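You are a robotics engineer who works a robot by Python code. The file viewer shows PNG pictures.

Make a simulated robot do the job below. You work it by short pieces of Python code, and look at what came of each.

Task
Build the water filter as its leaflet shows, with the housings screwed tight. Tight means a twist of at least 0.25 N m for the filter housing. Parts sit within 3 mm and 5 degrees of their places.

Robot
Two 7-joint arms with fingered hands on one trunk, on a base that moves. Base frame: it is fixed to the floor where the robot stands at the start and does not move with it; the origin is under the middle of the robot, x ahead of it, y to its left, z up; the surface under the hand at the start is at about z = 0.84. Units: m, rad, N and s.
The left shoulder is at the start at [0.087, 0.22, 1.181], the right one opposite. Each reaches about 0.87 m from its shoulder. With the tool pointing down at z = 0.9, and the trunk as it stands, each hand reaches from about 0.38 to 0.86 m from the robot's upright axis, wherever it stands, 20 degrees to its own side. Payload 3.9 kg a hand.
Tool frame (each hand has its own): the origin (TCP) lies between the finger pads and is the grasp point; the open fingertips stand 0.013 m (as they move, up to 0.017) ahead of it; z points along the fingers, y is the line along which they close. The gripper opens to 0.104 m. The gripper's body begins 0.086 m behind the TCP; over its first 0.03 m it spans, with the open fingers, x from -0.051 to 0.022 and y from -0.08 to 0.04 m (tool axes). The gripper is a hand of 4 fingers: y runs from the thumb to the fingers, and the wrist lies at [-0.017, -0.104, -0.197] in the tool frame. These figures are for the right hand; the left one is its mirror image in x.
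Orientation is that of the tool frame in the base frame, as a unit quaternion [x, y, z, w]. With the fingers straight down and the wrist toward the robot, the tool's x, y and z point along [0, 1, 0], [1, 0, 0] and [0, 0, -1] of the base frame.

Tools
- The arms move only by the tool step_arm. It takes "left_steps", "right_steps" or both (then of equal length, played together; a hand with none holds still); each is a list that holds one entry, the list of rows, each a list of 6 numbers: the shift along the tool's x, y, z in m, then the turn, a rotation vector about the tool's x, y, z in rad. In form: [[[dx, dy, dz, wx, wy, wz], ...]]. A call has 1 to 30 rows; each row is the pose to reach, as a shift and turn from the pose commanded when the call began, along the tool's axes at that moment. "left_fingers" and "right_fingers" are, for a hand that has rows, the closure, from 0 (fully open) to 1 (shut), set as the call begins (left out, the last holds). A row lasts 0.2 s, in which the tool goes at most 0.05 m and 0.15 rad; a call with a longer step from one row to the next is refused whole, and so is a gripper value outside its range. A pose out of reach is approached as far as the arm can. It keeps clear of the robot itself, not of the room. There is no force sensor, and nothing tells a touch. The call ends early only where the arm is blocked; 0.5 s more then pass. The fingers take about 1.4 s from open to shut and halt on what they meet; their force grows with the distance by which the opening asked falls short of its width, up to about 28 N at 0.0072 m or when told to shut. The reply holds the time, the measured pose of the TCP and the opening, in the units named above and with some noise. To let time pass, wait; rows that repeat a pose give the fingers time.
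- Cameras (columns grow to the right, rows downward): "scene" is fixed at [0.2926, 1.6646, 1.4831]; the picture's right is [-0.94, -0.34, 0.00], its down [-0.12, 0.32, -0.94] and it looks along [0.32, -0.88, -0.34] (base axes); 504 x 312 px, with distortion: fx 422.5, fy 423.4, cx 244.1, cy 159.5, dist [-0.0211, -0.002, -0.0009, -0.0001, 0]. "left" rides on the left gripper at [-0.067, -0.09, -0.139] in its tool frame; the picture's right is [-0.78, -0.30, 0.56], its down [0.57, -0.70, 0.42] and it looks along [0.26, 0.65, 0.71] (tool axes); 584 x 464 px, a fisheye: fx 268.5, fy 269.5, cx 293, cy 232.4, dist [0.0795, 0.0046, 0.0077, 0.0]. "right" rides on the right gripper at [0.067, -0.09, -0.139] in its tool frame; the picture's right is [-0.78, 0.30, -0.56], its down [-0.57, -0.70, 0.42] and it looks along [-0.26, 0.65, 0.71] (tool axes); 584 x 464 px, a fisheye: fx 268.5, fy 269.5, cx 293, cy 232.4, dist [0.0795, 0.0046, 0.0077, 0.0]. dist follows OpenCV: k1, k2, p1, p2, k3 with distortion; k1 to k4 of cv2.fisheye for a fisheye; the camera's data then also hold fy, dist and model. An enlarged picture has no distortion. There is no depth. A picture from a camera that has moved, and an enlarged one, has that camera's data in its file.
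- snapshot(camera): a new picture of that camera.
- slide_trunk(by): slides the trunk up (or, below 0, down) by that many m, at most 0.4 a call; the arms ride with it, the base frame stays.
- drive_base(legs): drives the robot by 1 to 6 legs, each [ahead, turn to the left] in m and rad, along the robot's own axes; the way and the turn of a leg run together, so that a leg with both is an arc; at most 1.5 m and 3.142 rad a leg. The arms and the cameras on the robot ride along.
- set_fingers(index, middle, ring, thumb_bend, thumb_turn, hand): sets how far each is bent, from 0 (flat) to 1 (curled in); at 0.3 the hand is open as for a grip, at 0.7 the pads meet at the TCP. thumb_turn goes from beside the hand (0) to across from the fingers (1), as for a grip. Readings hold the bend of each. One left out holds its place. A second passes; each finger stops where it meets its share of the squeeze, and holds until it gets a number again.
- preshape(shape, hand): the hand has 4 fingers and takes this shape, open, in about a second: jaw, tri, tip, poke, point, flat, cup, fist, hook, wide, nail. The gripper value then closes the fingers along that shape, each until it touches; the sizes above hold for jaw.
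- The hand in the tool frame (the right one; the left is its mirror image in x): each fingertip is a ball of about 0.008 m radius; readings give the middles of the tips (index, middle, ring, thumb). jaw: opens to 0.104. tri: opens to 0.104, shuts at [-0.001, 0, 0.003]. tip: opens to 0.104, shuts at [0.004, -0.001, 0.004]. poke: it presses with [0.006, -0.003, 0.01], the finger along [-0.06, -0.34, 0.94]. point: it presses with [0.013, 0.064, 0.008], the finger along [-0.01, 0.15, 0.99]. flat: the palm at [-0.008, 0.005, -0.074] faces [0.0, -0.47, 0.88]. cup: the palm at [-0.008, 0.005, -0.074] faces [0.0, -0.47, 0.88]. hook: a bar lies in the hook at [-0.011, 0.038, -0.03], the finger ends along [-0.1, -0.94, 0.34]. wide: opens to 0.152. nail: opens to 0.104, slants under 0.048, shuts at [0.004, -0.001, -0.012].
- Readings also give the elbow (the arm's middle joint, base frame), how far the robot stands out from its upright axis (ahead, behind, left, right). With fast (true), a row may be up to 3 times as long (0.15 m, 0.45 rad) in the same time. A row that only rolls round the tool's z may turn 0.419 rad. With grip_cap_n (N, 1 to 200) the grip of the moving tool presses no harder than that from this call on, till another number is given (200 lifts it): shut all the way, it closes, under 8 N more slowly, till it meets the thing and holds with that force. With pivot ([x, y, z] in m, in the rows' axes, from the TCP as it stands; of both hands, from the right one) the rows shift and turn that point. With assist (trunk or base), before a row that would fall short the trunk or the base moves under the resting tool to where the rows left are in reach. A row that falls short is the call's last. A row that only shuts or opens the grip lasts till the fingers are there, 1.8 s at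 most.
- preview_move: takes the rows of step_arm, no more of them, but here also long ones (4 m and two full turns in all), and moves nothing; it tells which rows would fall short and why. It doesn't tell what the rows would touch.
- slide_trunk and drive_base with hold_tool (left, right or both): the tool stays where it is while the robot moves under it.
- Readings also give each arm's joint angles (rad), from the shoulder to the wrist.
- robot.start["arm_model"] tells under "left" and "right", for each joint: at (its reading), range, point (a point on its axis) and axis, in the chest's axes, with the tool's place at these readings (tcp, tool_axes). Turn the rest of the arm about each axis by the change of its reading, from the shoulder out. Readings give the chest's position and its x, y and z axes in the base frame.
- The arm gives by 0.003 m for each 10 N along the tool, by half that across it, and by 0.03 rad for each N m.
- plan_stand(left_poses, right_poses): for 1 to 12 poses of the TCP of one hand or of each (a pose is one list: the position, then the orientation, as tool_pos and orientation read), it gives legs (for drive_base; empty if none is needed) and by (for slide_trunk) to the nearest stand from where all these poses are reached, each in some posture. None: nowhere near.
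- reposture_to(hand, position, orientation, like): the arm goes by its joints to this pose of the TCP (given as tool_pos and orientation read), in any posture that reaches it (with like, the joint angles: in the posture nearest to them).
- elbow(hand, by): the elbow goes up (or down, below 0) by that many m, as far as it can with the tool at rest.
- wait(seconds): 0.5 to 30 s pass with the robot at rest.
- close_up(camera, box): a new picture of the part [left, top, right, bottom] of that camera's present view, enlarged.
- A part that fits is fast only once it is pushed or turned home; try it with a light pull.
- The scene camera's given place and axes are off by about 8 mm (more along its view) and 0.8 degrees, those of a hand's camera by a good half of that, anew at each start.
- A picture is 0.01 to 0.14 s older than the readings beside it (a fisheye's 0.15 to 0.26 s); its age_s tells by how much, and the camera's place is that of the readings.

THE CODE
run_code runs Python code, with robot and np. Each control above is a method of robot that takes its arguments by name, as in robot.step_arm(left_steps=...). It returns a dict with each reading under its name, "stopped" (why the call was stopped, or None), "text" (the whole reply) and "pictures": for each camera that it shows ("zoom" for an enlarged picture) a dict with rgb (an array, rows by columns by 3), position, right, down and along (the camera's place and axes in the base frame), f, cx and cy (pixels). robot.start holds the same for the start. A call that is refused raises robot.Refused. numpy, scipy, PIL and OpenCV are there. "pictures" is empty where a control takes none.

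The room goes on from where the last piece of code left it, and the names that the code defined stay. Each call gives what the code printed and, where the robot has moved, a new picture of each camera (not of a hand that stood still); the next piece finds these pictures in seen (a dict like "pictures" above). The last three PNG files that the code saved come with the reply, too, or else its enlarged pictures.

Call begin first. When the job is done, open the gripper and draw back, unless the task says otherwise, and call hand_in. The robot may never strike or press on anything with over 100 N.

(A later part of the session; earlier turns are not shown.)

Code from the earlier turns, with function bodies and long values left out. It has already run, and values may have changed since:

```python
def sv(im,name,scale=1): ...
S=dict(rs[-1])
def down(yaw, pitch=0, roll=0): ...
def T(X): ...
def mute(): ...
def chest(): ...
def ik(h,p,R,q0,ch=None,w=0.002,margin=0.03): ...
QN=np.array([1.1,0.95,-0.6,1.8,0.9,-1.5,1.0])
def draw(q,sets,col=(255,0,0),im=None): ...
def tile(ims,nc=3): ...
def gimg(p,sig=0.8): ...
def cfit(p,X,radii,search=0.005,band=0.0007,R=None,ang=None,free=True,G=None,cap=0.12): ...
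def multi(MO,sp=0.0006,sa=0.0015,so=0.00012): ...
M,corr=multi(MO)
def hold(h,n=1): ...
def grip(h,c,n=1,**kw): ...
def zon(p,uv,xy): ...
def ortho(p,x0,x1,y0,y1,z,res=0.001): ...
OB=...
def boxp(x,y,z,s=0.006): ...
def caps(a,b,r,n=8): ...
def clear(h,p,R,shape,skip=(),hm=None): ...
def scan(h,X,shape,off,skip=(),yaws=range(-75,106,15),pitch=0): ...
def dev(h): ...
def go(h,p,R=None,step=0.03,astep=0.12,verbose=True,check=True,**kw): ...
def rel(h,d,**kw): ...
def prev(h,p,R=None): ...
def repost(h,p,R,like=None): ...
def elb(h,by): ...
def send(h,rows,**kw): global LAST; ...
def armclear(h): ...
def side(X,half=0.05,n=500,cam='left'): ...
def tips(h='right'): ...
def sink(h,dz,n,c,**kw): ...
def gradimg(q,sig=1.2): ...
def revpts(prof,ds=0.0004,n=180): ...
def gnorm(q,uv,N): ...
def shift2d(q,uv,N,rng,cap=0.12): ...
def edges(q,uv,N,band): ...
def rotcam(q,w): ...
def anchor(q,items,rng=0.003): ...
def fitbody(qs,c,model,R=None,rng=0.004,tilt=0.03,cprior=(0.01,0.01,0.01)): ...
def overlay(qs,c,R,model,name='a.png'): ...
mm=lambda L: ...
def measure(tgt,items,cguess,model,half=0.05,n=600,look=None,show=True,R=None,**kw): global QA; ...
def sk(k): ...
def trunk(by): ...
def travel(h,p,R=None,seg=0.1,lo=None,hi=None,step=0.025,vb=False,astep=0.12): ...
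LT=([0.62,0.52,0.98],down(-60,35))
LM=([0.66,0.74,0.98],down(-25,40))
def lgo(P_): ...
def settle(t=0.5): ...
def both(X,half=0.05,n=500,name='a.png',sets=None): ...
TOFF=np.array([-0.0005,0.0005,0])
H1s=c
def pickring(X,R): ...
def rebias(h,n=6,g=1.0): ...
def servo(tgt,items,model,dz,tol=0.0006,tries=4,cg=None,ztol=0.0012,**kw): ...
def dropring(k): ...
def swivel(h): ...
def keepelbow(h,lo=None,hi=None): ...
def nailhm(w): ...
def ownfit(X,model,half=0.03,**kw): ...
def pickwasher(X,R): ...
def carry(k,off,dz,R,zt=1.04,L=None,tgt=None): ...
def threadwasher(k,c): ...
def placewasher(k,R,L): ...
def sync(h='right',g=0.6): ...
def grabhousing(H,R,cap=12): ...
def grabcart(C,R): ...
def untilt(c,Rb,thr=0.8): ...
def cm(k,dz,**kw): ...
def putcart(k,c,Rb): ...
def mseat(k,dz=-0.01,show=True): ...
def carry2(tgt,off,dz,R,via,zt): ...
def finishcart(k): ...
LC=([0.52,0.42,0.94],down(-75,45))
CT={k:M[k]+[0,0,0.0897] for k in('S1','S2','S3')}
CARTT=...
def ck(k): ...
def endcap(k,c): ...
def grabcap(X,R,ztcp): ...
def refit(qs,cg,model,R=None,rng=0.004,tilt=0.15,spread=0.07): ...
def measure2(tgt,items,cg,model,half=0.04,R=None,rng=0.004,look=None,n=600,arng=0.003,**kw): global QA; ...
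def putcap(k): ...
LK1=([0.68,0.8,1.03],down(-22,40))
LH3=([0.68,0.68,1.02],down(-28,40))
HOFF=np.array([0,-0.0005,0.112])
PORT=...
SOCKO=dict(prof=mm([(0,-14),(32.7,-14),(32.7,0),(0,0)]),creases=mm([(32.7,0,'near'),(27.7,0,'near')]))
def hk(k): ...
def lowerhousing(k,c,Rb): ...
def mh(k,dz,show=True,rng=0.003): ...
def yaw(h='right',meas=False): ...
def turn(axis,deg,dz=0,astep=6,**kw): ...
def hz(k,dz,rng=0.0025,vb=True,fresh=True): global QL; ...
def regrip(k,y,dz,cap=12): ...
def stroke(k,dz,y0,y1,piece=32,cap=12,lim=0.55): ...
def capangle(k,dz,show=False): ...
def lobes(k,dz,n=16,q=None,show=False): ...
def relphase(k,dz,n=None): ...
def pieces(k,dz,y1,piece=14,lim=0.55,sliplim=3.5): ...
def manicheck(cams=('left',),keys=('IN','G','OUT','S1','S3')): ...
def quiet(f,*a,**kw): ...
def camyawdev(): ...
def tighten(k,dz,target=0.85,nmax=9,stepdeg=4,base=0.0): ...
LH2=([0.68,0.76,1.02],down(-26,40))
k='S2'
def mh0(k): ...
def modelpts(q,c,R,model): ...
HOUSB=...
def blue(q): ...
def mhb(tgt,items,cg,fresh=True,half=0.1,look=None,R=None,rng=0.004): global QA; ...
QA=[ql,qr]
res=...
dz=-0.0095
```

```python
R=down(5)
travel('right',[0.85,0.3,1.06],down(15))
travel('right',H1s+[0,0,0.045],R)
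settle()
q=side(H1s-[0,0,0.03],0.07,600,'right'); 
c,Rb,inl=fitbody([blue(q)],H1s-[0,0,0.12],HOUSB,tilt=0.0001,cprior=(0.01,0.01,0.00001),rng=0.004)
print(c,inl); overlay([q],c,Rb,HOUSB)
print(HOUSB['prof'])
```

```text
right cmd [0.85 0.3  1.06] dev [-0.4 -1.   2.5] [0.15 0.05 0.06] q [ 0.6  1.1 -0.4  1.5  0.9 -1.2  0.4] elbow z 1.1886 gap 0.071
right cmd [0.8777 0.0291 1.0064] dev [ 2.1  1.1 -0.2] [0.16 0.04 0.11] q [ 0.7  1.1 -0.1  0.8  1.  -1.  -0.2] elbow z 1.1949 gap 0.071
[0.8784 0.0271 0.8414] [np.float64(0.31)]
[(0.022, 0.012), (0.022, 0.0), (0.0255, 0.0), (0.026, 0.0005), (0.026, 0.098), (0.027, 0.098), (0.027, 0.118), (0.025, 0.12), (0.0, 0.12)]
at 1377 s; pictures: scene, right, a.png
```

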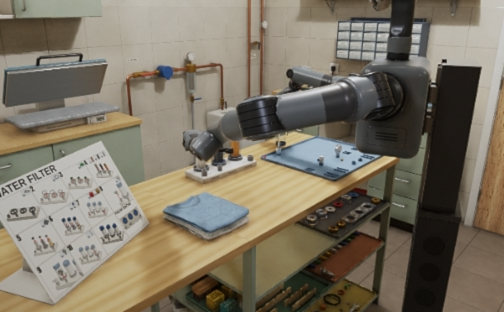

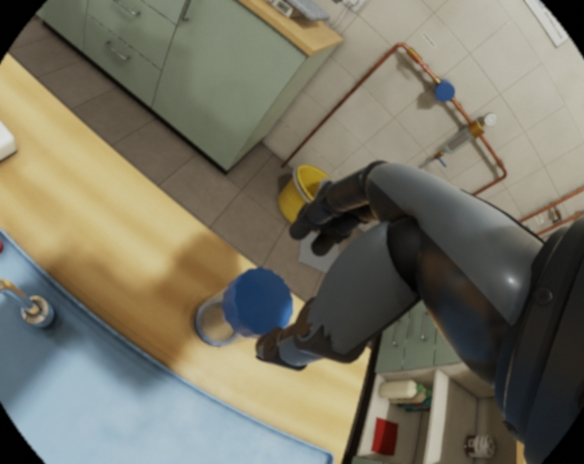

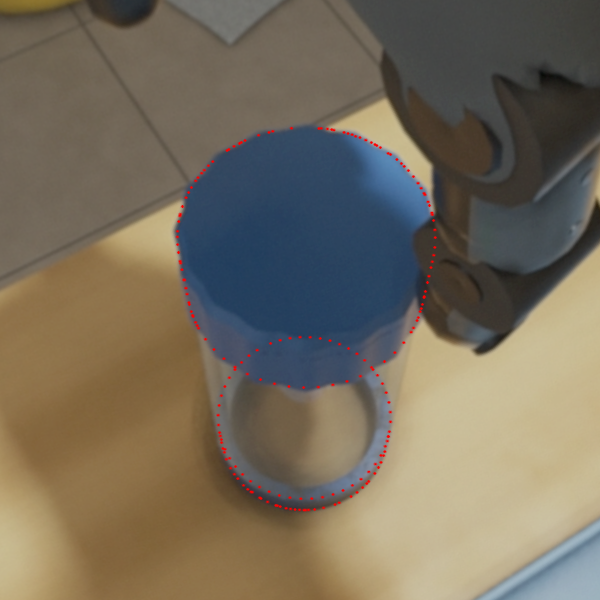

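```python
H=np.array([0.878,0.028,0.9614])
grabhousing(H,R)
rel('right',[0,0,0.03],step=0.008); rel('right',[0,0,0.06],step=0.02)
LH1=([0.68,0.84,1.02],down(-24,40)); print(prev('left',*LH1) if False else '')
go('left',*LH1)
settle(); print(S['right_finger_gap'],S['left_elbow'],T(S['left_elbow']))
```

```text
right cmd [0.8775 0.0285 0.9534] dev mm [-1.3 -1.   1.1] deg [-0.16 -0.04 -0.05] elbow z 1.1849
0.0489 [[0.0097, 0.0321, 0.0048], [-0.0111, 0.0334, 0.0039], [-0.0296, -0.0073, -0.0582], [0.0006, -0.033, 0.0024]] (array([-0.9235, -0.9564,  1.1   ]), array([-0.0985,  0.0586,  0.0152]))
right cmd [0.8775 0.0285 0.9834] dev mm [ 1.3 -0.9  0.6] deg [-0.1   0.06  0.02] elbow z 1.1932
right cmd [0.8775 0.0285 1.0434] dev mm [ 1.2 -1.9  0.3] deg [-0.1   0.06  0.02] elbow z 1.2052

left cmd [0.68 0.84 1.02] dev mm [-2.   2.1  1.8] deg [ 0.31 -0.19  0.06] elbow z 1.1768
0.0483 [0.5196, 0.8194, 1.1768] [0.1498 0.9586 1.1768]
at 1386 s; pictures: scene, right, left
```

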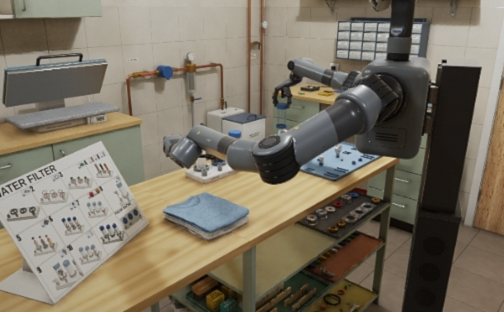

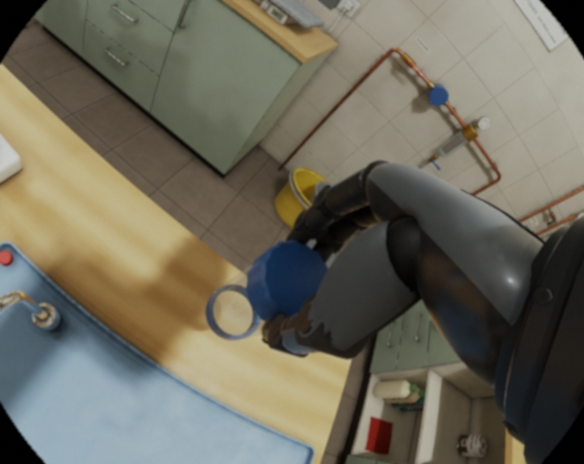

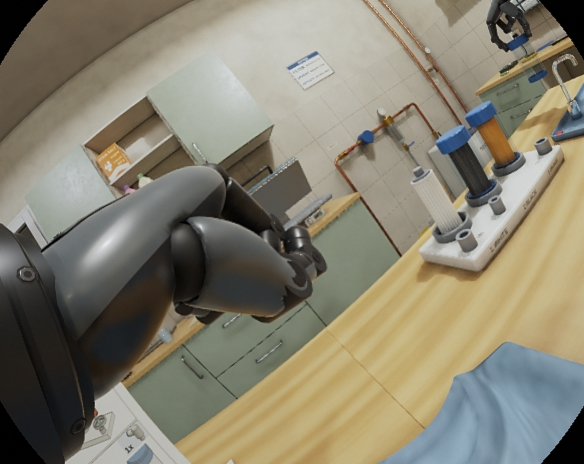

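```python
k='S1'; del OB['H1']
R=down(45)
travel('right',[0.865,0.06,1.135],down(10))
carry2(M[k],HOFF,0.112,R,[[0.85,0.35,1.135]],1.135)
itC=[(CT[k],dict(CARTT,zlo=-0.06,zhi=-0.003))]
def mhb2(cg,Rb=None,look=0.145,rng=0.004):
    global QA
    settle()
    ql=anchor(side(M[k]+[0,0,look],0.1,700,'left'),itC)
    qr=anchor(side(M[k]+[0,0,look],0.1,700,'right'),[(M['IN'],PORT['IN']),(M['G'],PORT['G']),(M['S1'],SOCKO)])
    QA=[ql,qr]
    return mhb(CT[k],itC,cg,fresh=False,R=Rb,rng=rng)
c,Rb=mhb2(CT[k]+[0,0,0.022],rng=0.005)
```

```text
right cmd [0.865 0.06  1.135] dev [ 0.8 -0.6  2.8] [-0.   -0.    0.01] q [ 0.7  1.2 -0.   1.   1.1 -1.3 -0.1] elbow z 1.2305 gap 0.0483
right cmd [0.85  0.35  1.135] dev [0.1 0.1 1. ] [-0.04 -0.23  0.1 ] q [ 0.8  0.9 -0.2  1.3  1.1 -1.4 -0.2] elbow z 1.2002 gap 0.0483
right cmd [0.8455 0.5895 1.135 ] dev [-1.4 -0.3  0.1] [-0.04 -0.23 -0.06] q [ 1.2  0.5 -0.5  1.1  0.9 -1.3  0.1] elbow z 1.2207 gap 0.0478
right cmd [0.8455 0.5895 1.1053] dev mm [1.3 0.2 0.2] deg [-0.04 -0.23 -0.06] elbow z 1.21
(0.2454, 'S2') (np.float64(42.613360482839575), np.float64(0.11553692761314709))
offset mm [ 1.65  1.98 18.92] tilt [-0.9 -0.1] [np.float64(0.57), np.float64(0.29)] [(array([ 1.2, -0.6]), np.float64(0.68)), (array([-0.9,  1.3]), np.float64(0.53))]
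at 1396 s; pictures: scene, right, a.png
```

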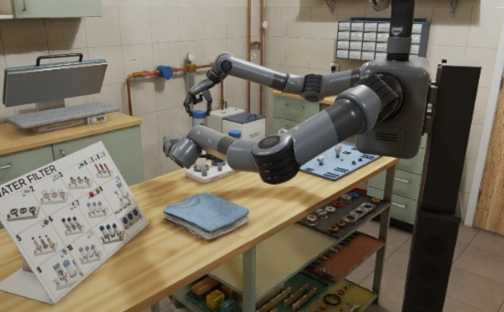

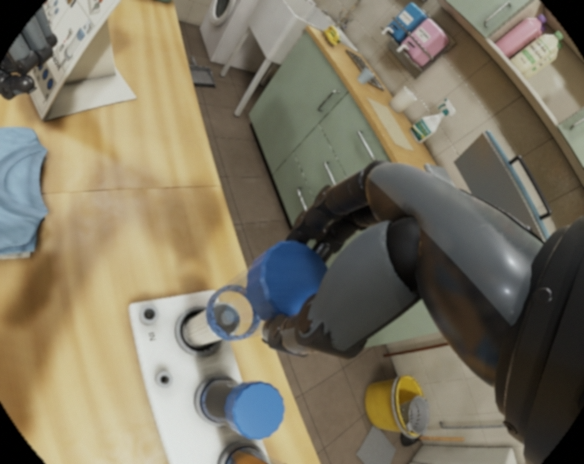

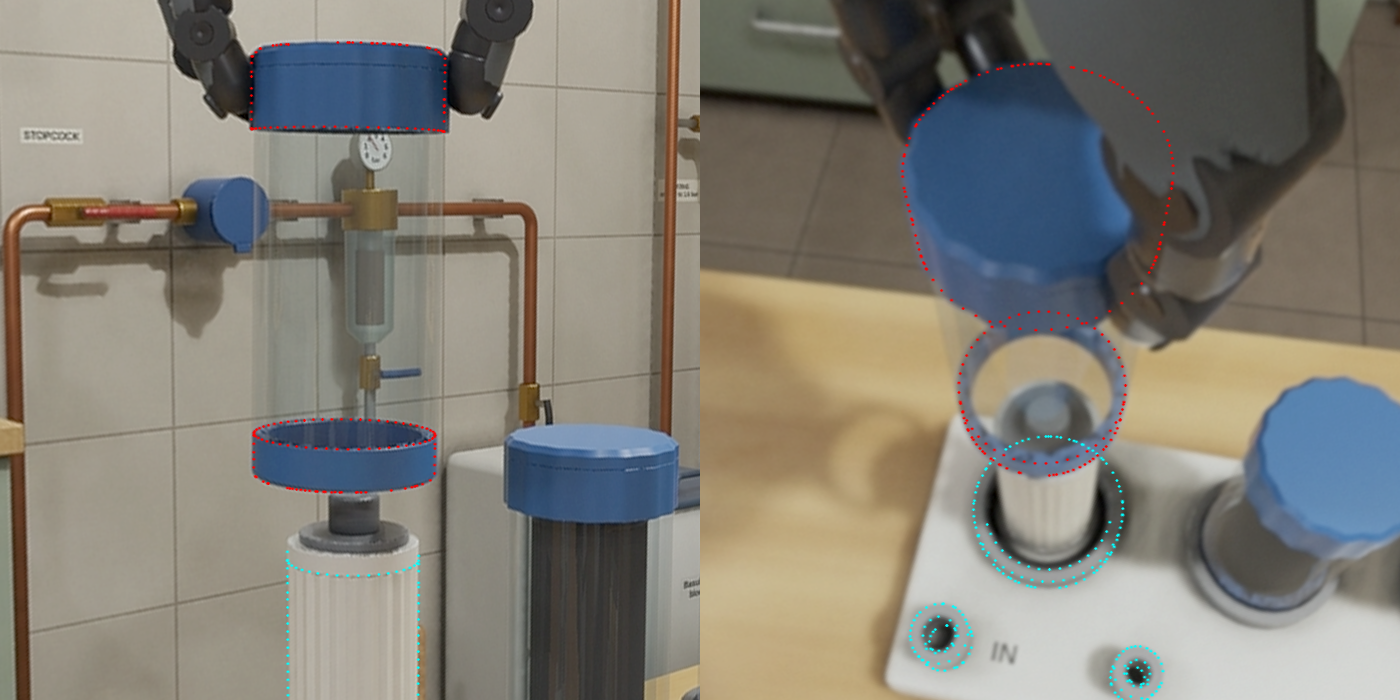

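```python
Rb=untilt(c,Rb,0.5)
rel('right',[-0.0015,-0.0018,-0.012],step=0.005)
c,Rb=mhb2(CT[k]+[0,0,0.007],Rb,look=0.135)
```

```text
right cmd [0.8466 0.588  1.0934] dev mm [-0.9  0.3 -0.2] deg [0.05 0.05 0.01] elbow z 1.2062
offset mm [-0.96 -0.84  8.23] tilt [0.5 0. ] [np.float64(0.48), np.float64(0.31)] [(array([0.9, 0.6]), np.float64(0.65)), (array([-0.4,  1.7]), np.float64(0.48))]
at 1398 s; pictures: scene, right, a.png
```

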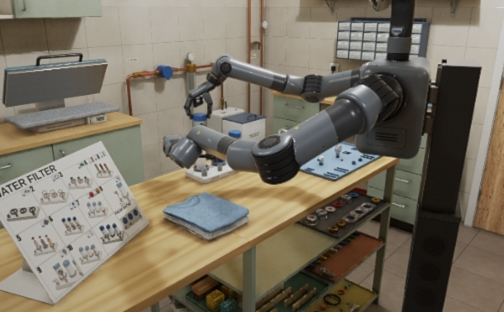

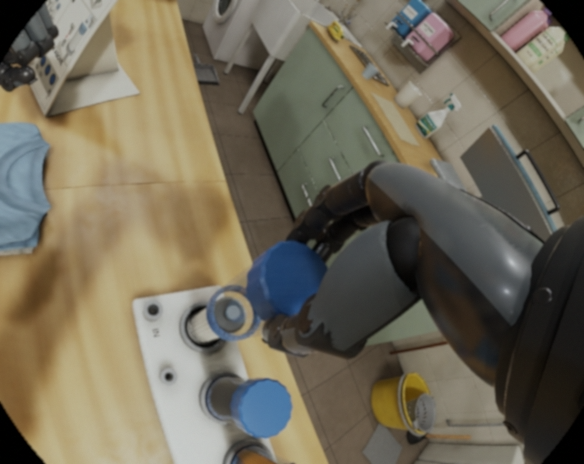

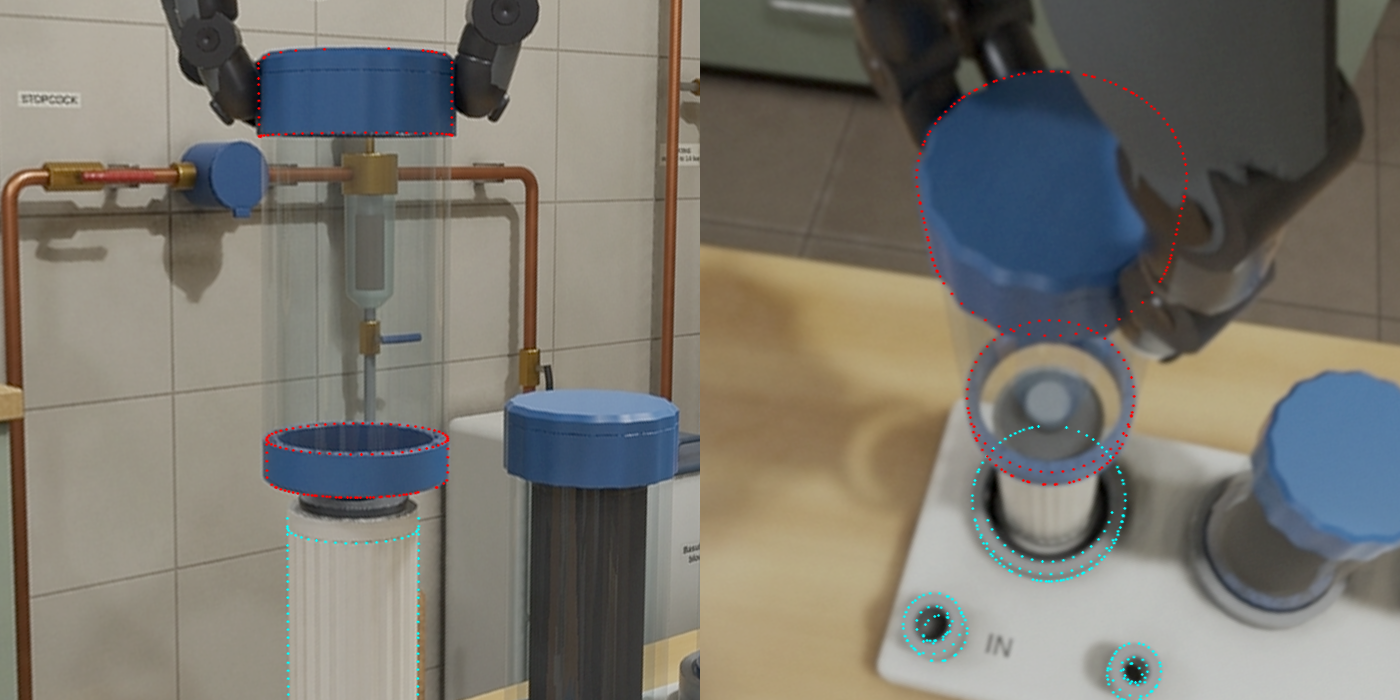

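```python
rel('right',[0.0007,0.0007,-0.014],step=0.004)
rel('right',[0,0,M[k][2]+0.005-c[2]+0.014],step=0.006)
c,Rb=mhb(M[k],hk(k),M[k]+[0,0,0.005],half=0.085,look=M[k]+[0,0,0.055],R=Rb,rng=0.003)
```

```text
right cmd [0.8473 0.5887 1.0794] dev mm [ 0.9 -0.7  0.5] deg [0.05 0.05 0.01] elbow z 1.2028
right cmd [0.8473 0.5887 1.0005] dev mm [ 0.1  0.5 -0.1] deg [0.05 0.05 0.01] elbow z 1.1742
offset mm [1.15 0.15 3.84] tilt [0.2 0. ] [np.float64(0.36), np.float64(0.13)] [(array([ 1. , -0.2]), np.float64(0.54)), (array([1.5, 0.9]), np.float64(0.5))]
at 1403 s; pictures: scene, right, a.png
```

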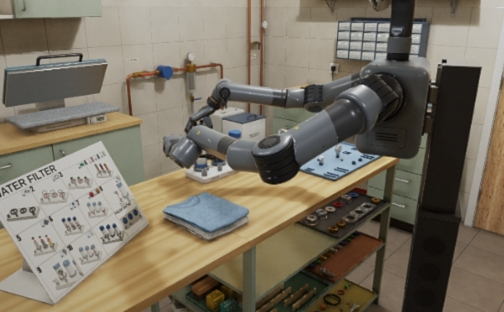

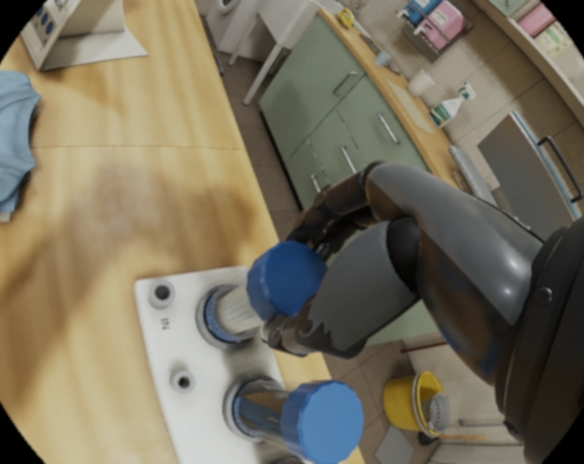

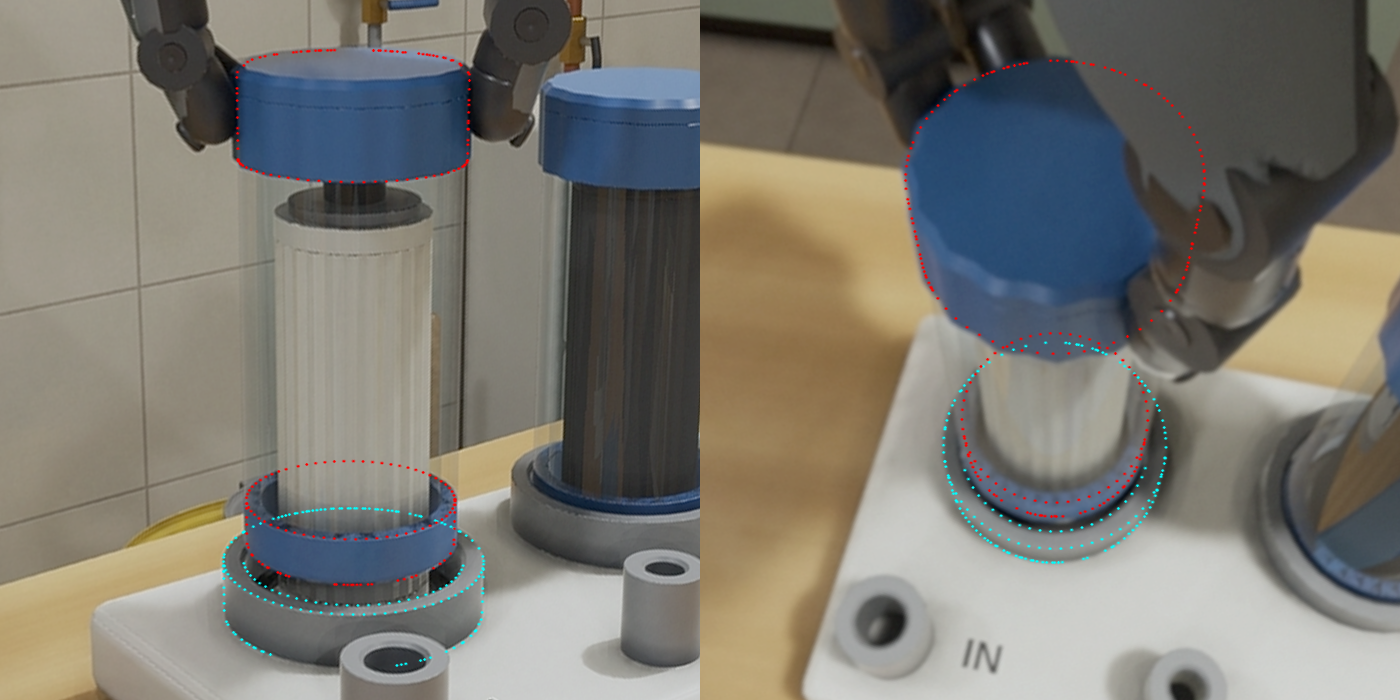

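```python
dz=0.004
for i,d in enumerate((0.003,0.003,0.002,0.002)):
    rel('right',[-0.0008 if i==0 else 0,-0.0002 if i==0 else 0,-d],step=0.002); dz=hz(k,dz-d*0.7,rng=0.0025)
overlay([QL],M[k]+[0,0,dz],np.eye(3),HOUSB)
```

```text
right cmd [0.8465 0.5885 0.9975] dev mm [-1.1  0.8  0.5] deg [0.05 0.05 0.01] elbow z 1.1728
housing z by ring, by cap (mm) [2.05 0.9 ] (array([1., 0.]), np.float64(0.55))
right cmd [0.8465 0.5885 0.9945] dev mm [-1.1 -0.3  0.7] deg [0.05 0.05 0.01] elbow z 1.1698
housing z by ring, by cap (mm) [-0.65 -1.95] (array([1., 0.]), np.float64(0.54))
right cmd [0.8465 0.5885 0.9925] dev mm [-0.7  0.6  0.3] deg [0.05 0.05 0.01] elbow z 1.1698
housing z by ring, by cap (mm) [-2.4  -3.75] (array([ 0.5, -0.2]), np.float64(0.53))
right cmd [0.8465 0.5885 0.9905] dev mm [-0.7  0.6  2.1] deg [0.16 0.03 0.01] elbow z 1.1673
housing z by ring, by cap (mm) [-2.65 -3.75] (array([ 0.5, -0.2]), np.float64(0.51))
at 1408 s; pictures: scene, right, a.png
```

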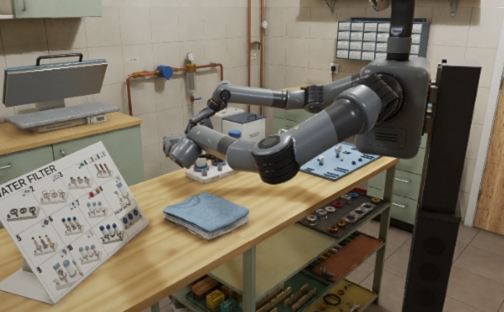

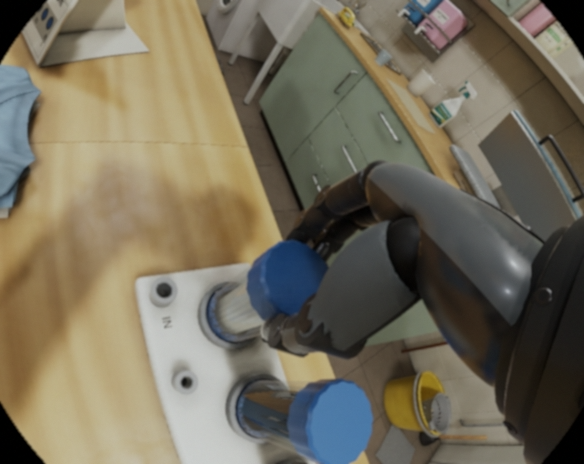

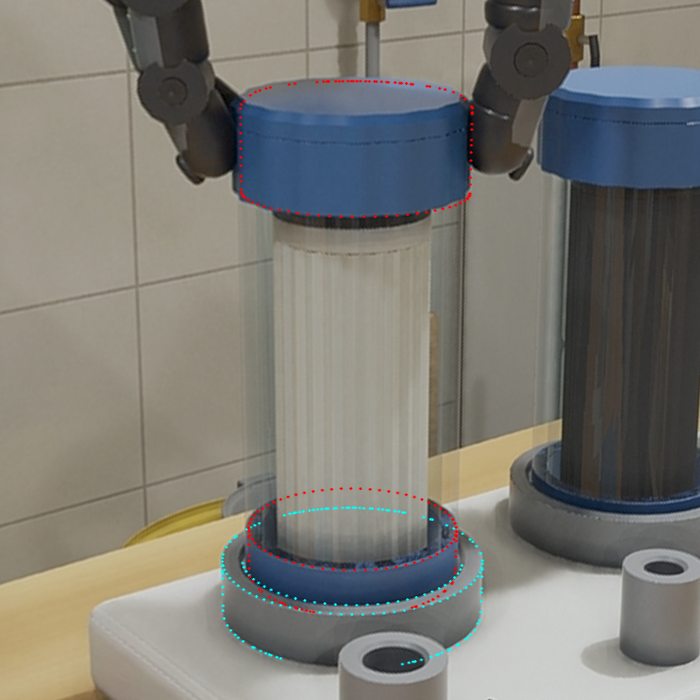

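```python
rel('right',[0,0,-0.001],step=0.002)
for y in (55,-25): print(y, clear('right',M[k]+[0,0,-0.009+0.112],down(y),'tri',skip=('S1',)))
turn(M[k],-70,-0.0004); dz=hz(k,dz-0.0004,rng=0.0015)
for i in range(2):
    regrip(k,55,dz); rel('right',[0,0,-0.001],verbose=False); turn(M[k],-80,-0.0005); dz=hz(k,dz-0.0005,rng=0.0015)
mute()
```

```text
right cmd [0.8465 0.5885 0.9895] dev mm [-0.7  0.6  2.8] deg [ 0.14 -0.08  0.01] elbow z 1.1673
55 (0.0152, 'S2')
-25 (0.0184, 'S2')
yaw -25.0 dev [0.3 0.9 2.2] [ 0.18 -0.09  0.59] gap 0.0482 q [ 1.1  0.2 -0.7  0.7  0.2 -1.4  1.4]
housing z by ring, by cap (mm) [-2.75 -4.1 ] (array([0.5, 0. ]), np.float64(0.51))
yaw 55.0 dev [-1.1 -0.2 -0.5] [-0.22  0.11  0.1 ] gap 0.0714 q [ 1.1  0.4 -0.6  0.8  1.  -1.1 -0.3]
grip 0.0495 [-0.7 -1.1  0.4]
yaw -25.0 dev [-0.3  0.5  1. ] [ 0.08 -0.08 -0.28] gap 0.0488 q [ 1.1  0.2 -0.7  0.7  0.2 -1.4  1.4]
housing z by ring, by cap (mm) [-3.35 -4.55] (array([0.7, 0.2]), np.float64(0.5))
yaw 55.0 dev [ 1.1 -1.8  1.2] [-0.01 -0.11  0.09] gap 0.0702 q [ 1.1  0.4 -0.6  0.9  1.  -1.  -0.2]
grip 0.0488 [0.1 1.1 0.3]
yaw -25.0 dev [1.2 1.8 0.1] [ 0.16 -0.16  0.08] gap 0.0483 q [ 1.1  0.2 -0.7  0.6  0.2 -1.4  1.4]
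housing z by ring, by cap (mm) [-3.6  -5.05] (array([0.5, 0.5]), np.float64(0.5))
at 1433 s; pictures: scene, right, m.png
```

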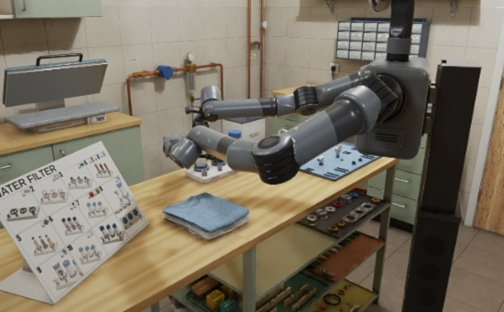

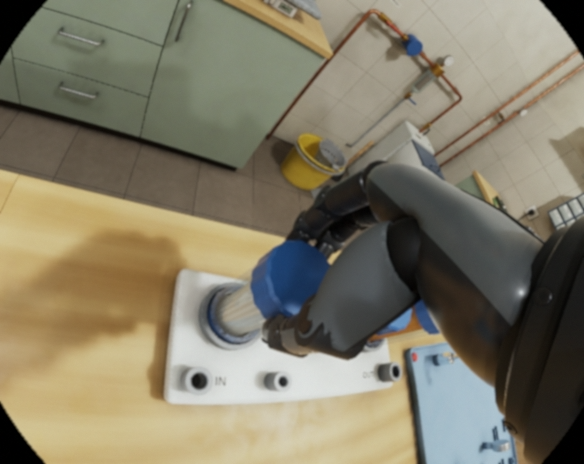

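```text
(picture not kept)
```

```python
for i in range(8):
    quiet(regrip,k,55,dz); turn(M[k],-80,-0.0005); dz=hz(k,dz-0.0005,rng=0.0015)
    if dev('right')[1][2]>0.6 or dz<-0.0086: break
print(i); mute()
```

```text
yaw -25.0 dev [ 1.7 -0.   1.6] [-0.   -0.16 -0.17] gap 0.0476 q [ 1.1  0.2 -0.7  0.6  0.2 -1.4  1.4]
housing z by ring, by cap (mm) [-4.1 -5.8] (array([ 0.7, -0.2]), np.float64(0.49))
yaw -25.0 dev [1.  1.1 0.2] [-0.   -0.16 -0.17] gap 0.0461 q [ 1.1  0.2 -0.7  0.6  0.2 -1.4  1.4]
housing z by ring, by cap (mm) [-4.9  -6.25] (array([ 0.7, -0.2]), np.float64(0.51))
yaw -25.0 dev [1.2 1.8 1.1] [-0.   -0.32 -0.03] gap 0.048 q [ 1.1  0.2 -0.7  0.6  0.2 -1.4  1.4]
housing z by ring, by cap (mm) [-5.3  -6.75] (array([ 0.7, -0.2]), np.float64(0.49))
yaw -25.0 dev [ 1.6  0.7 -0.3] [ 0.    0.   -0.03] gap 0.0485 q [ 1.1  0.2 -0.7  0.7  0.2 -1.4  1.4]
housing z by ring, by cap (mm) [-6.25 -7.1 ] (array([ 0.5, -0.2]), np.float64(0.43))
yaw -25.0 dev [1.4 1.4 0.8] [ 0.24 -0.08  0.34] gap 0.0485 q [ 1.1  0.2 -0.7  0.7  0.2 -1.4  1.4]
housing z by ring, by cap (mm) [-6.7  -7.55] (array([ 0.5, -0.2]), np.float64(0.44))
yaw -25.0 dev [ 0.7  1.4 -1. ] [ 0.08 -0.24 -0.17] gap 0.048 q [ 1.1  0.2 -0.7  0.6  0.2 -1.4  1.4]
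housing z by ring, by cap (mm) [-7.25 -8.2 ] (array([ 0.8, -0.3]), np.float64(0.51))
yaw -25.0 dev [0.8 1.4 0.9] [-0.08  0.08  0.08] gap 0.0484 q [ 1.2  0.2 -0.7  0.6  0.2 -1.4  1.4]
housing z by ring, by cap (mm) [-7.55 -8.45] (array([ 0.5, -0.2]), np.float64(0.46))
yaw -25.0 dev [ 0.4  2.1 -0. ] [-0.   -0.16 -0.03] gap 0.0471 q [ 1.2  0.2 -0.7  0.6  0.2 -1.4  1.4]
housing z by ring, by cap (mm) [-8.05 -8.85] (array([ 0.8, -0.5]), np.float64(0.48))
7
at 1516 s; pictures: scene, right, m.png
```

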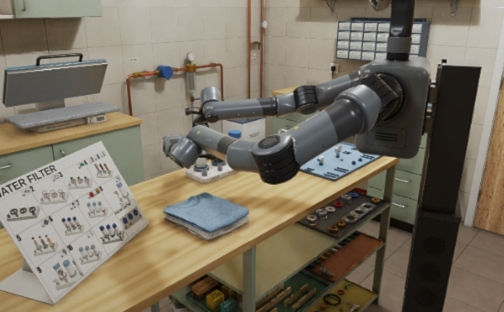

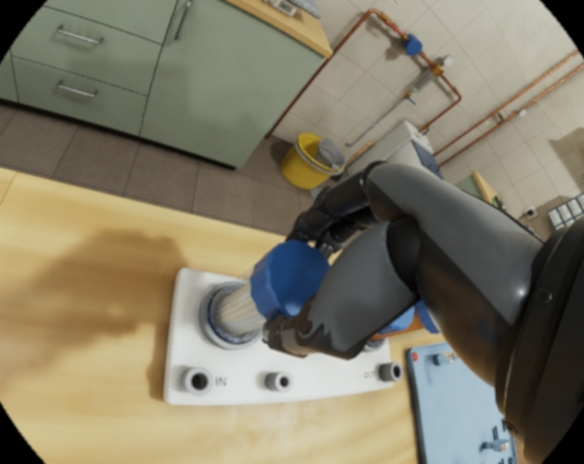

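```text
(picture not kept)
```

```python
for j in range(4):
    quiet(regrip,k,55,dz); dz,res=pieces(k,dz,-25); print(dz,res)
    if res: break
mute()
```

```text
yaw 42 z -9.00 slip 1.6 give 0.39 dev [ 0.9 -0.6 -0.1] anch [ 0.8 -0.5] tips x [ 10.3 -11.4  -0.5]
yaw 28 z -9.05 slip -0.6 give 0.11 dev [ 1.4 -1.  -0.1] anch [ 0.5 -0.3] tips x [ 10.3 -11.4   0.6]
yaw 15 z -9.05 slip 0.8 give 0.15 dev [ 1.3 -0.8 -0. ] anch [ 0.5 -0.2] tips x [ 10.3 -11.4   0.3]
yaw 2 z -9.20 slip 1.7 give 0.23 dev [ 1.3 -0.6  0. ] anch [ 0.5 -0.2] tips x [ 10.3 -11.4   0.3]
yaw -12 z -9.20 slip 0.1 give 0.19 dev [ 1.   0.2 -1.7] anch [ 0.5 -0.3] tips x [ 10.3 -11.4   0.3]
yaw -25 z -9.25 slip 0.6 give 0.23 dev [ 0.9  0.  -1.5] anch [ 0.5 -0.2] tips x [ 10.3 -11.3   0.8]
-0.009250000000000173 False
yaw 42 z -9.45 slip 0.3 give 0.07 dev [ 0.8  0.1 -1.2] anch [ 0.8 -0.5] tips x [  9.5 -10.   -0.5]
yaw 28 z -9.50 slip -1.4 give 0.27 dev [ 0.5  0.1 -1.4] anch [ 0.5 -0.3] tips x [  9.5 -10.7   1. ]
yaw 15 z -9.10 slip -1.3 give 0.06 dev [ 0.4  0.5 -1.3] anch [ 0.5 -0.2] tips x [  9.5 -11.4   1. ]
yaw 2 z -9.15 slip 0.0 give 0.23 dev [ 0.2  2.4 -0.7] anch [ 0.7 -0.2] tips x [ 10.2 -11.4  -0.3]
yaw -12 z -9.25 slip -1.0 give 0.35 dev [ 0.3  2.2 -0.6] anch [ 0.7 -0.2] tips x [ 10.2 -11.4  -0.3]
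yaw -25 z -9.30 slip -0.4 give 0.08 dev [ 0.3  2.3 -0.6] anch [1.  0.7] tips x [ 10.2 -11.4  -0.3]
-0.009300000000000214 False
yaw 42 z -9.55 slip 2.1 give -0.03 dev [ 0.8 -0.3  0.1] anch [ 0.5 -1. ] tips x [  9.5 -11.2   0.4]
yaw 28 z -9.60 slip 1.8 give 0.43 dev [ 1.1 -0.4  0.5] anch [ 0.2 -0.7] tips x [  9.5 -11.2   0.4]
yaw 15 z -9.60 slip 3.2 give 0.63 dev [0.8 0.2 0.5] anch [ 0.2 -0.7] tips x [  9.5 -11.2  -2. ]
resistance
-0.009600000000000233 True
at 1559 s; pictures: scene, right, m.png
```

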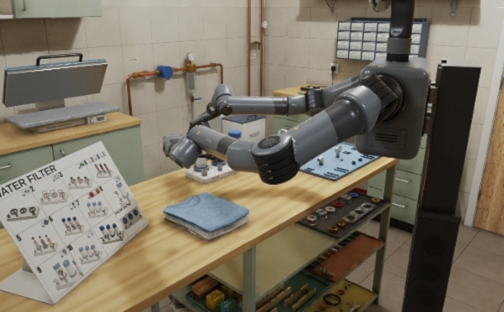

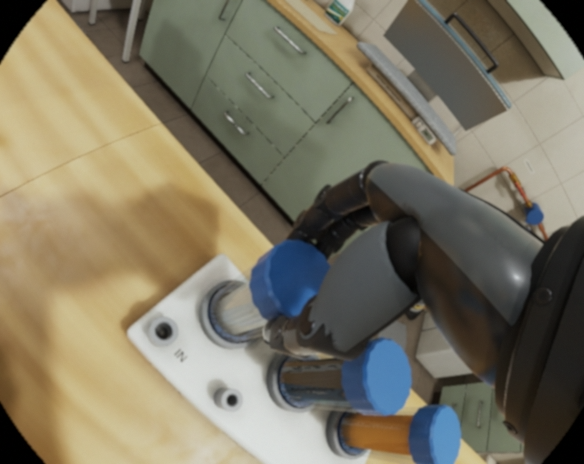

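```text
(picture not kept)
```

```python
dz=-0.0096
quiet(turn,M[k],2,0)
regrip(k,40,dz,cap=20); tighten(k,dz); mute()
```

```text
yaw 40.0 dev [1.7 1.1 0.7] [-0.05 -0.22 -0.08] gap 0.0697 q [ 1.   0.5 -0.7  1.   0.8 -1.   0.2]
grip 0.0473 [-0.9 -0.3 -1.5]
start give -0.24 -0.30 (np.float64(19.8), np.float64(20.0), np.float64(1.15))
yaw 36 z -9.60 cap turned 0.3 give 0.57 0.41 -> 0.29 Nm dev [-1.6  0.5 -0.6] anch [ 0.5 -1. ]
yaw 32 z -9.70 cap turned 3.3 give 0.67 0.57 -> 0.36 Nm dev [-1.4  0.3 -0.8] anch [ 0.5 -1. ]
yaw 28 z -9.40 cap turned 7.1 give 0.77 0.69 -> 0.42 Nm dev [-1.5  0.3 -0.8] anch [0.2 0. ]
yaw 24 z -9.35 cap turned 11.0 give 0.80 0.76 -> 0.45 Nm dev [-1.4  0.2 -0.7] anch [0.2 0. ]
yaw 20 z -9.45 cap turned 14.1 give 1.07 0.91 -> 0.58 Nm dev [-1.4  0.2 -0.7] anch [0.5 0.2]
at 1572 s; pictures: scene, right, m.png
```

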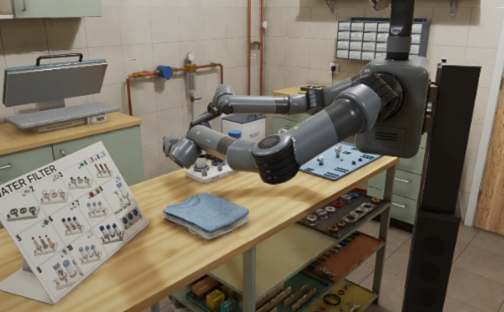

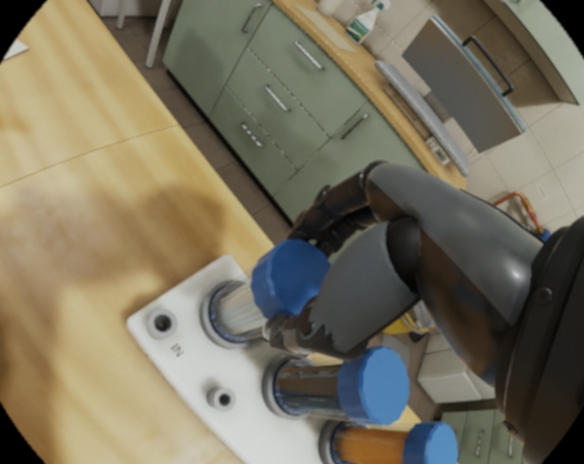

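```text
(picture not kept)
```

```python
quiet(turn,M[k],2,0); grip('right',0.33,2); rel('right',[0,0,0.07],step=0.015)
OB[k]=[(M[k][0],M[k][1],0.033,0.8813),(M[k][0],M[k][1],0.028,0.992)]
manicheck(cams=('left','right'))
for k_ in ('S1','S2','S3'): hz(k_,-0.0096,rng=0.0015)
q=side(M['S2']+[-0.02,0,0.04],0.17,900); sv(q['rgb']) if False else None
import glob; print([f for f in glob.glob('*.png') if not f[0].isdigit()])
```

```text
right cmd [0.8454 0.5892 1.0537] dev mm [-1.7 -0.   0.7] deg [ 0.02 -0.26  0.04] elbow z 1.1827
left [('IN', [-0.4, 0.9], 0.6), ('G', [-0.1, 0.8], 0.69), ('OUT', [0.3, 0.3], 0.61), ('S1', [-0.4, 0.8], 0.43), ('S3', [0.2, 0.4], 0.49)]
right [('IN', [0.4, 2.1], 0.35), ('G', [2.2, 0.1], 0.5), ('S1', [1.4, 2.0], 0.39), ('S3', [1.8, 0.6], 0.43)]
housing z by ring, by cap (mm) [-9.3 -9.7] (array([-0.5,  0.7]), np.float64(0.45))
housing z by ring, by cap (mm) [-9.05 -9.65] (array([0. , 0.7]), np.float64(0.43))
housing z by ring, by cap (mm) [-9.15 -9.6 ] (array([0.2, 0.5]), np.float64(0.55))
['a.png', 'c.png', 'm.png', 'b.png']
at 1578 s; pictures: scene, right, 3642_zoom.png, 3645_zoom.png, 3647_zoom.png
```

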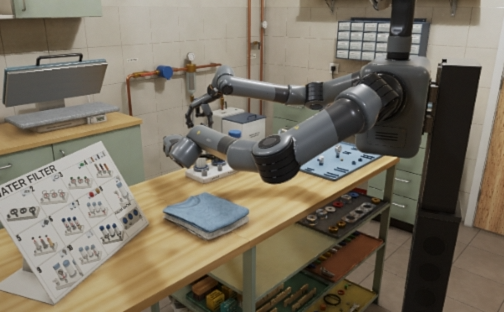

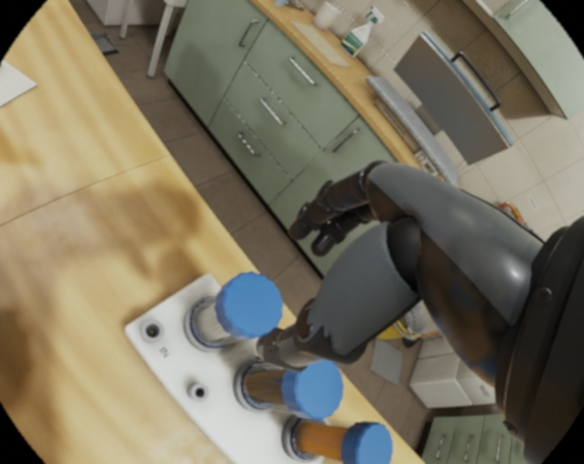

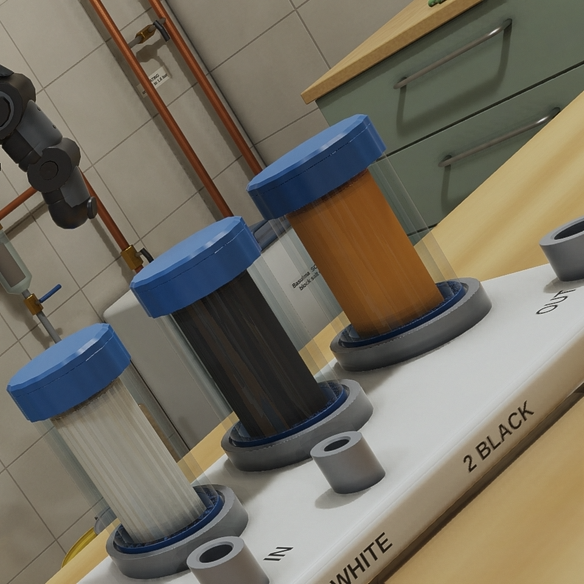

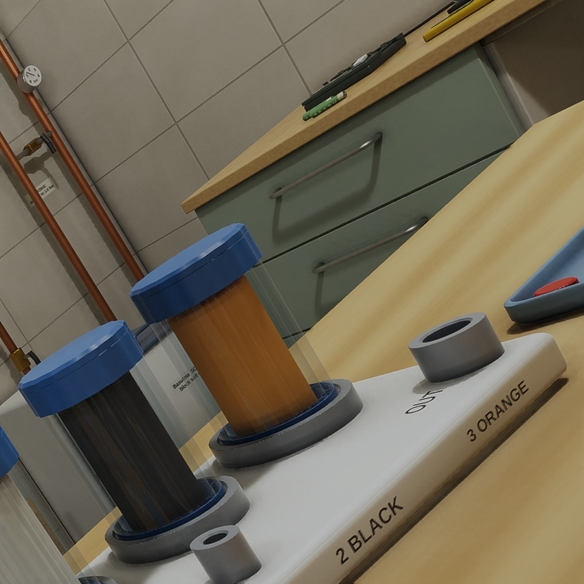

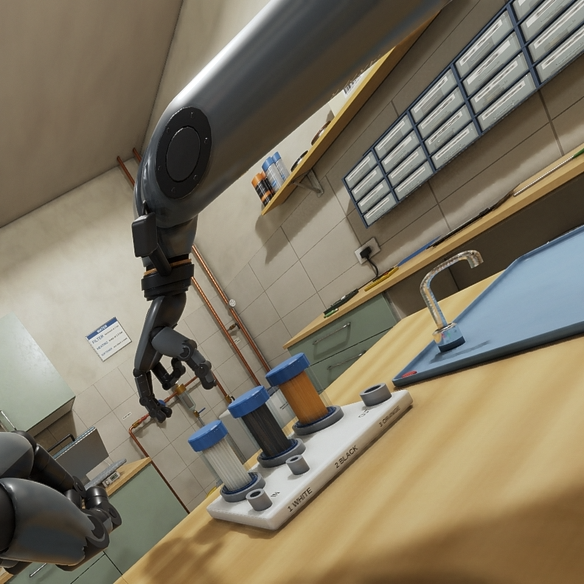

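```python
z=robot.close_up(camera='scene',box=[0,190,150,300])['pictures']['zoom']; sv(z['rgb'],'a.png',2)
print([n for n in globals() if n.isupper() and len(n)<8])
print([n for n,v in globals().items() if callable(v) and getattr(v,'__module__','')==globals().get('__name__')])
print(sorted(glob.glob('*.png'))[:5], len(glob.glob('*.png')))
```

```text
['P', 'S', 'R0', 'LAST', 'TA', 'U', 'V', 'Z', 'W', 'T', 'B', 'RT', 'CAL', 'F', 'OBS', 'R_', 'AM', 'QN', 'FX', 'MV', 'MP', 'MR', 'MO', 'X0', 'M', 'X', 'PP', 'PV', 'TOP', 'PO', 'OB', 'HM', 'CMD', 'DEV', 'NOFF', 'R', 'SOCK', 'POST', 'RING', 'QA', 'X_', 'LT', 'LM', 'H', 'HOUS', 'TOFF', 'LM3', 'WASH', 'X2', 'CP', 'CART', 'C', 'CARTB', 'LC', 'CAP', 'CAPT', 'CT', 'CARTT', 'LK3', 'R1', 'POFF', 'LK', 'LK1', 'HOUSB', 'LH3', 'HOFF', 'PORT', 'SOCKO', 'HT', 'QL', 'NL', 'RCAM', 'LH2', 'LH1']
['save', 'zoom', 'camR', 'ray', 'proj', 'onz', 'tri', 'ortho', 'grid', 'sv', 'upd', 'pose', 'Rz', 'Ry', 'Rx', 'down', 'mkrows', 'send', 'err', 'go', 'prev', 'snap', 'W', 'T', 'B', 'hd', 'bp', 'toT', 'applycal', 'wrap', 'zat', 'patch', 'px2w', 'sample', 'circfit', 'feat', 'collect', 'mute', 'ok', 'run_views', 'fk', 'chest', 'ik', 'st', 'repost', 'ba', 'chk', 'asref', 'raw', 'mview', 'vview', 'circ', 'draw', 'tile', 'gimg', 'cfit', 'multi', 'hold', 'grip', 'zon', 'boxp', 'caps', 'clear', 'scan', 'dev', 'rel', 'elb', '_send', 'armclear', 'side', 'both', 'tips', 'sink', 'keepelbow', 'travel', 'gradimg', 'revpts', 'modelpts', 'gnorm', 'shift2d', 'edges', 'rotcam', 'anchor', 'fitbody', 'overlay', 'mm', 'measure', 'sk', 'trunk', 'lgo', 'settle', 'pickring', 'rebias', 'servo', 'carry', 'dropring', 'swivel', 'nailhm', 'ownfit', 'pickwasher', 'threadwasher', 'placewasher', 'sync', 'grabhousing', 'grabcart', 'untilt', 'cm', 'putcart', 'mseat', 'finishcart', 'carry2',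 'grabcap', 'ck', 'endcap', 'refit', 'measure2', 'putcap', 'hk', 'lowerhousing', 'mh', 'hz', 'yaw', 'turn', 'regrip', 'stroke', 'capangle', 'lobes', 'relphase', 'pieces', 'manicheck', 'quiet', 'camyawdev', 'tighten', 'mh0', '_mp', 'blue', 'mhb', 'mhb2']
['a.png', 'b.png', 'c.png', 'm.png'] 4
at 1578 s; pictures: a.png
```

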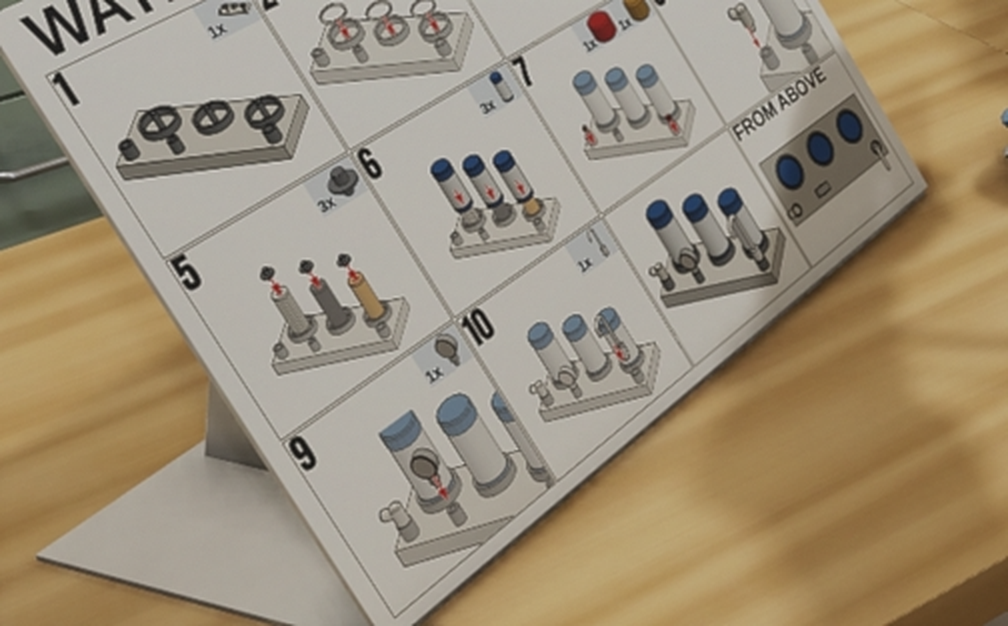

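```python
print(S['chest position'], QN)
ch=chest()
for nm,X_ in (('brass',[0.517,0.037,0.857]),('red',[0.795,0.262,0.857]),('IN',M['IN']+[0,0,0.012]),('OUT',M['OUT']+[0,0,0.012])):
    print(nm,[(y,round(ik('right',X_,down(y),QN)[1],3)) for y in range(-90,121,15)])
```

```text
[0.2467, 0.3996, 1.2798] [ 1.1   0.95 -0.6   1.8   0.9  -1.5   1.  ]
brass [(-90, np.float64(0.0)), (-75, np.float64(0.0)), (-60, np.float64(0.0)), (-45, np.float64(0.0)), (-30, np.float64(0.0)), (-15, np.float64(0.001)), (0, np.float64(0.019)), (15, np.float64(0.0)), (30, np.float64(0.0)), (45, np.float64(0.0)), (60, np.float64(0.0)), (75, np.float64(0.0)), (90, np.float64(0.0)), (105, np.float64(0.001)), (120, np.float64(0.0))]
red [(-90, np.float64(0.0)), (-75, np.float64(0.0)), (-60, np.float64(0.0)), (-45, np.float64(0.0)), (-30, np.float64(0.0)), (-15, np.float64(0.0)), (0, np.float64(0.0)), (15, np.float64(0.0)), (30, np.float64(0.0)), (45, np.float64(0.0)), (60, np.float64(0.0)), (75, np.float64(0.0)), (90, np.float64(0.002)), (105, np.float64(0.021)), (120, np.float64(0.036))]
IN [(-90, np.float64(0.065)), (-75, np.float64(0.046)), (-60, np.float64(0.025)), (-45, np.float64(0.004)), (-30, np.float64(0.0)), (-15, np.float64(0.0)), (0, np.float64(0.0)), (15, np.float64(0.0)), (30, np.float64(0.0)), (45, np.float64(0.0)), (60, np.float64(0.0)), (75, np.float64(0.0)), (90, np.float64(0.006)), (105, np.float64(0.027)), (120, np.float64(0.048))]
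OUT [(-90, np.float64(0.0)), (-75, np.float64(0.0)), (-60, np.float64(0.0)), (-45, np.float64(0.0)), (-30, np.float64(0.0)), (-15, np.float64(0.0)), (0, np.float64(0.0)), (15, np.float64(0.0)), (30, np.float64(0.0)), (45, np.float64(0.0)), (60, np.float64(0.0)), (75, np.float64(0.0)), (90, np.float64(0.0)), (105, np.float64(0.0)), (120, np.float64(0.002))]
at 1578 s; pictures: none, as the robot has not moved
```

```python
travel('right',[0.84,0.45,1.08],down(20)); travel('right',[0.82,0.0,1.08],down(0))
go('left',[0.62,0.74,1.05],down(-38,37)); go('left',[0.58,0.64,1.04],down(-50,35)); lgo(LC)
print(prev('left',[0.50,0.32,0.93],down(-72,45)))
go('left',[0.50,0.32,0.93],down(-72,45)); settle()
PB=np.array([0.517,0.037,0.844]); PE=np.array([0.555,0.150,0.844]); PG=np.array([0.559,0.0,0.844]); PR=np.array([0.795,0.262,0.844]); PF=np.array([0.775,0.174,0.844])
V1={n:side(X_+[0,0,h],hf,500) for n,X_,h,hf in(('B',PB,0.006,0.02),('E',PE,0.02,0.035),('G',PG,0.03,0.04),('R',PR,0.006,0.02),('F',PF,0.06,0.07))}
sv(np.vstack([np.hstack([V1[n]['rgb'] for n in 'BEG']),np.hstack([V1[n]['rgb'] for n in 'RFF'])]),'a.png'); print(V1['B']['position'])
```

```text
right cmd [0.84 0.45 1.08] dev [ 0.5  0.9 -0.4] [-0.11  0.05  0.01] q [ 0.8  0.8 -0.5  1.5  0.7 -1.3  0.5] elbow z 1.1697 gap 0.0694
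right cmd [0.832 0.27  1.08 ] dev mm [-2.8 -2.7  1.4] deg [-0.1  -0.2   0.22] elbow z 1.1762
right cmd [ 0.82 -0.    1.08] dev [-1.7 -1.5  0.8] [0.13 0.19 0.09] q [ 0.3  1.2  0.1  1.2  1.1 -1.2  0.1] elbow z 1.2063 gap 0.0694
left cmd [0.62 0.74 1.05] dev mm [-2.   1.1  1.6] deg [ 0.07  0.05 -0.07] elbow z 1.2114
left cmd [0.58 0.64 1.04] dev mm [-0.8  0.5  0.4] deg [ 0.05 -0.16  0.18] elbow z 1.21
every row is in reach
left fingertips at the last pose, as now bent (base frame): [[0.581, 0.139, 0.966], [0.6, 0.138, 0.965], [0.619, 0.142, 0.966], [0.564, 0.099, 0.955]]
left cmd [0.5  0.32 0.93] dev mm [-1.4  0.4 -0.8] deg [-0.13  0.15 -0.03] elbow z 1.0745
[0.3916 0.4506 0.9629]
at 1594 s; pictures: scene, right, left, a.png
```

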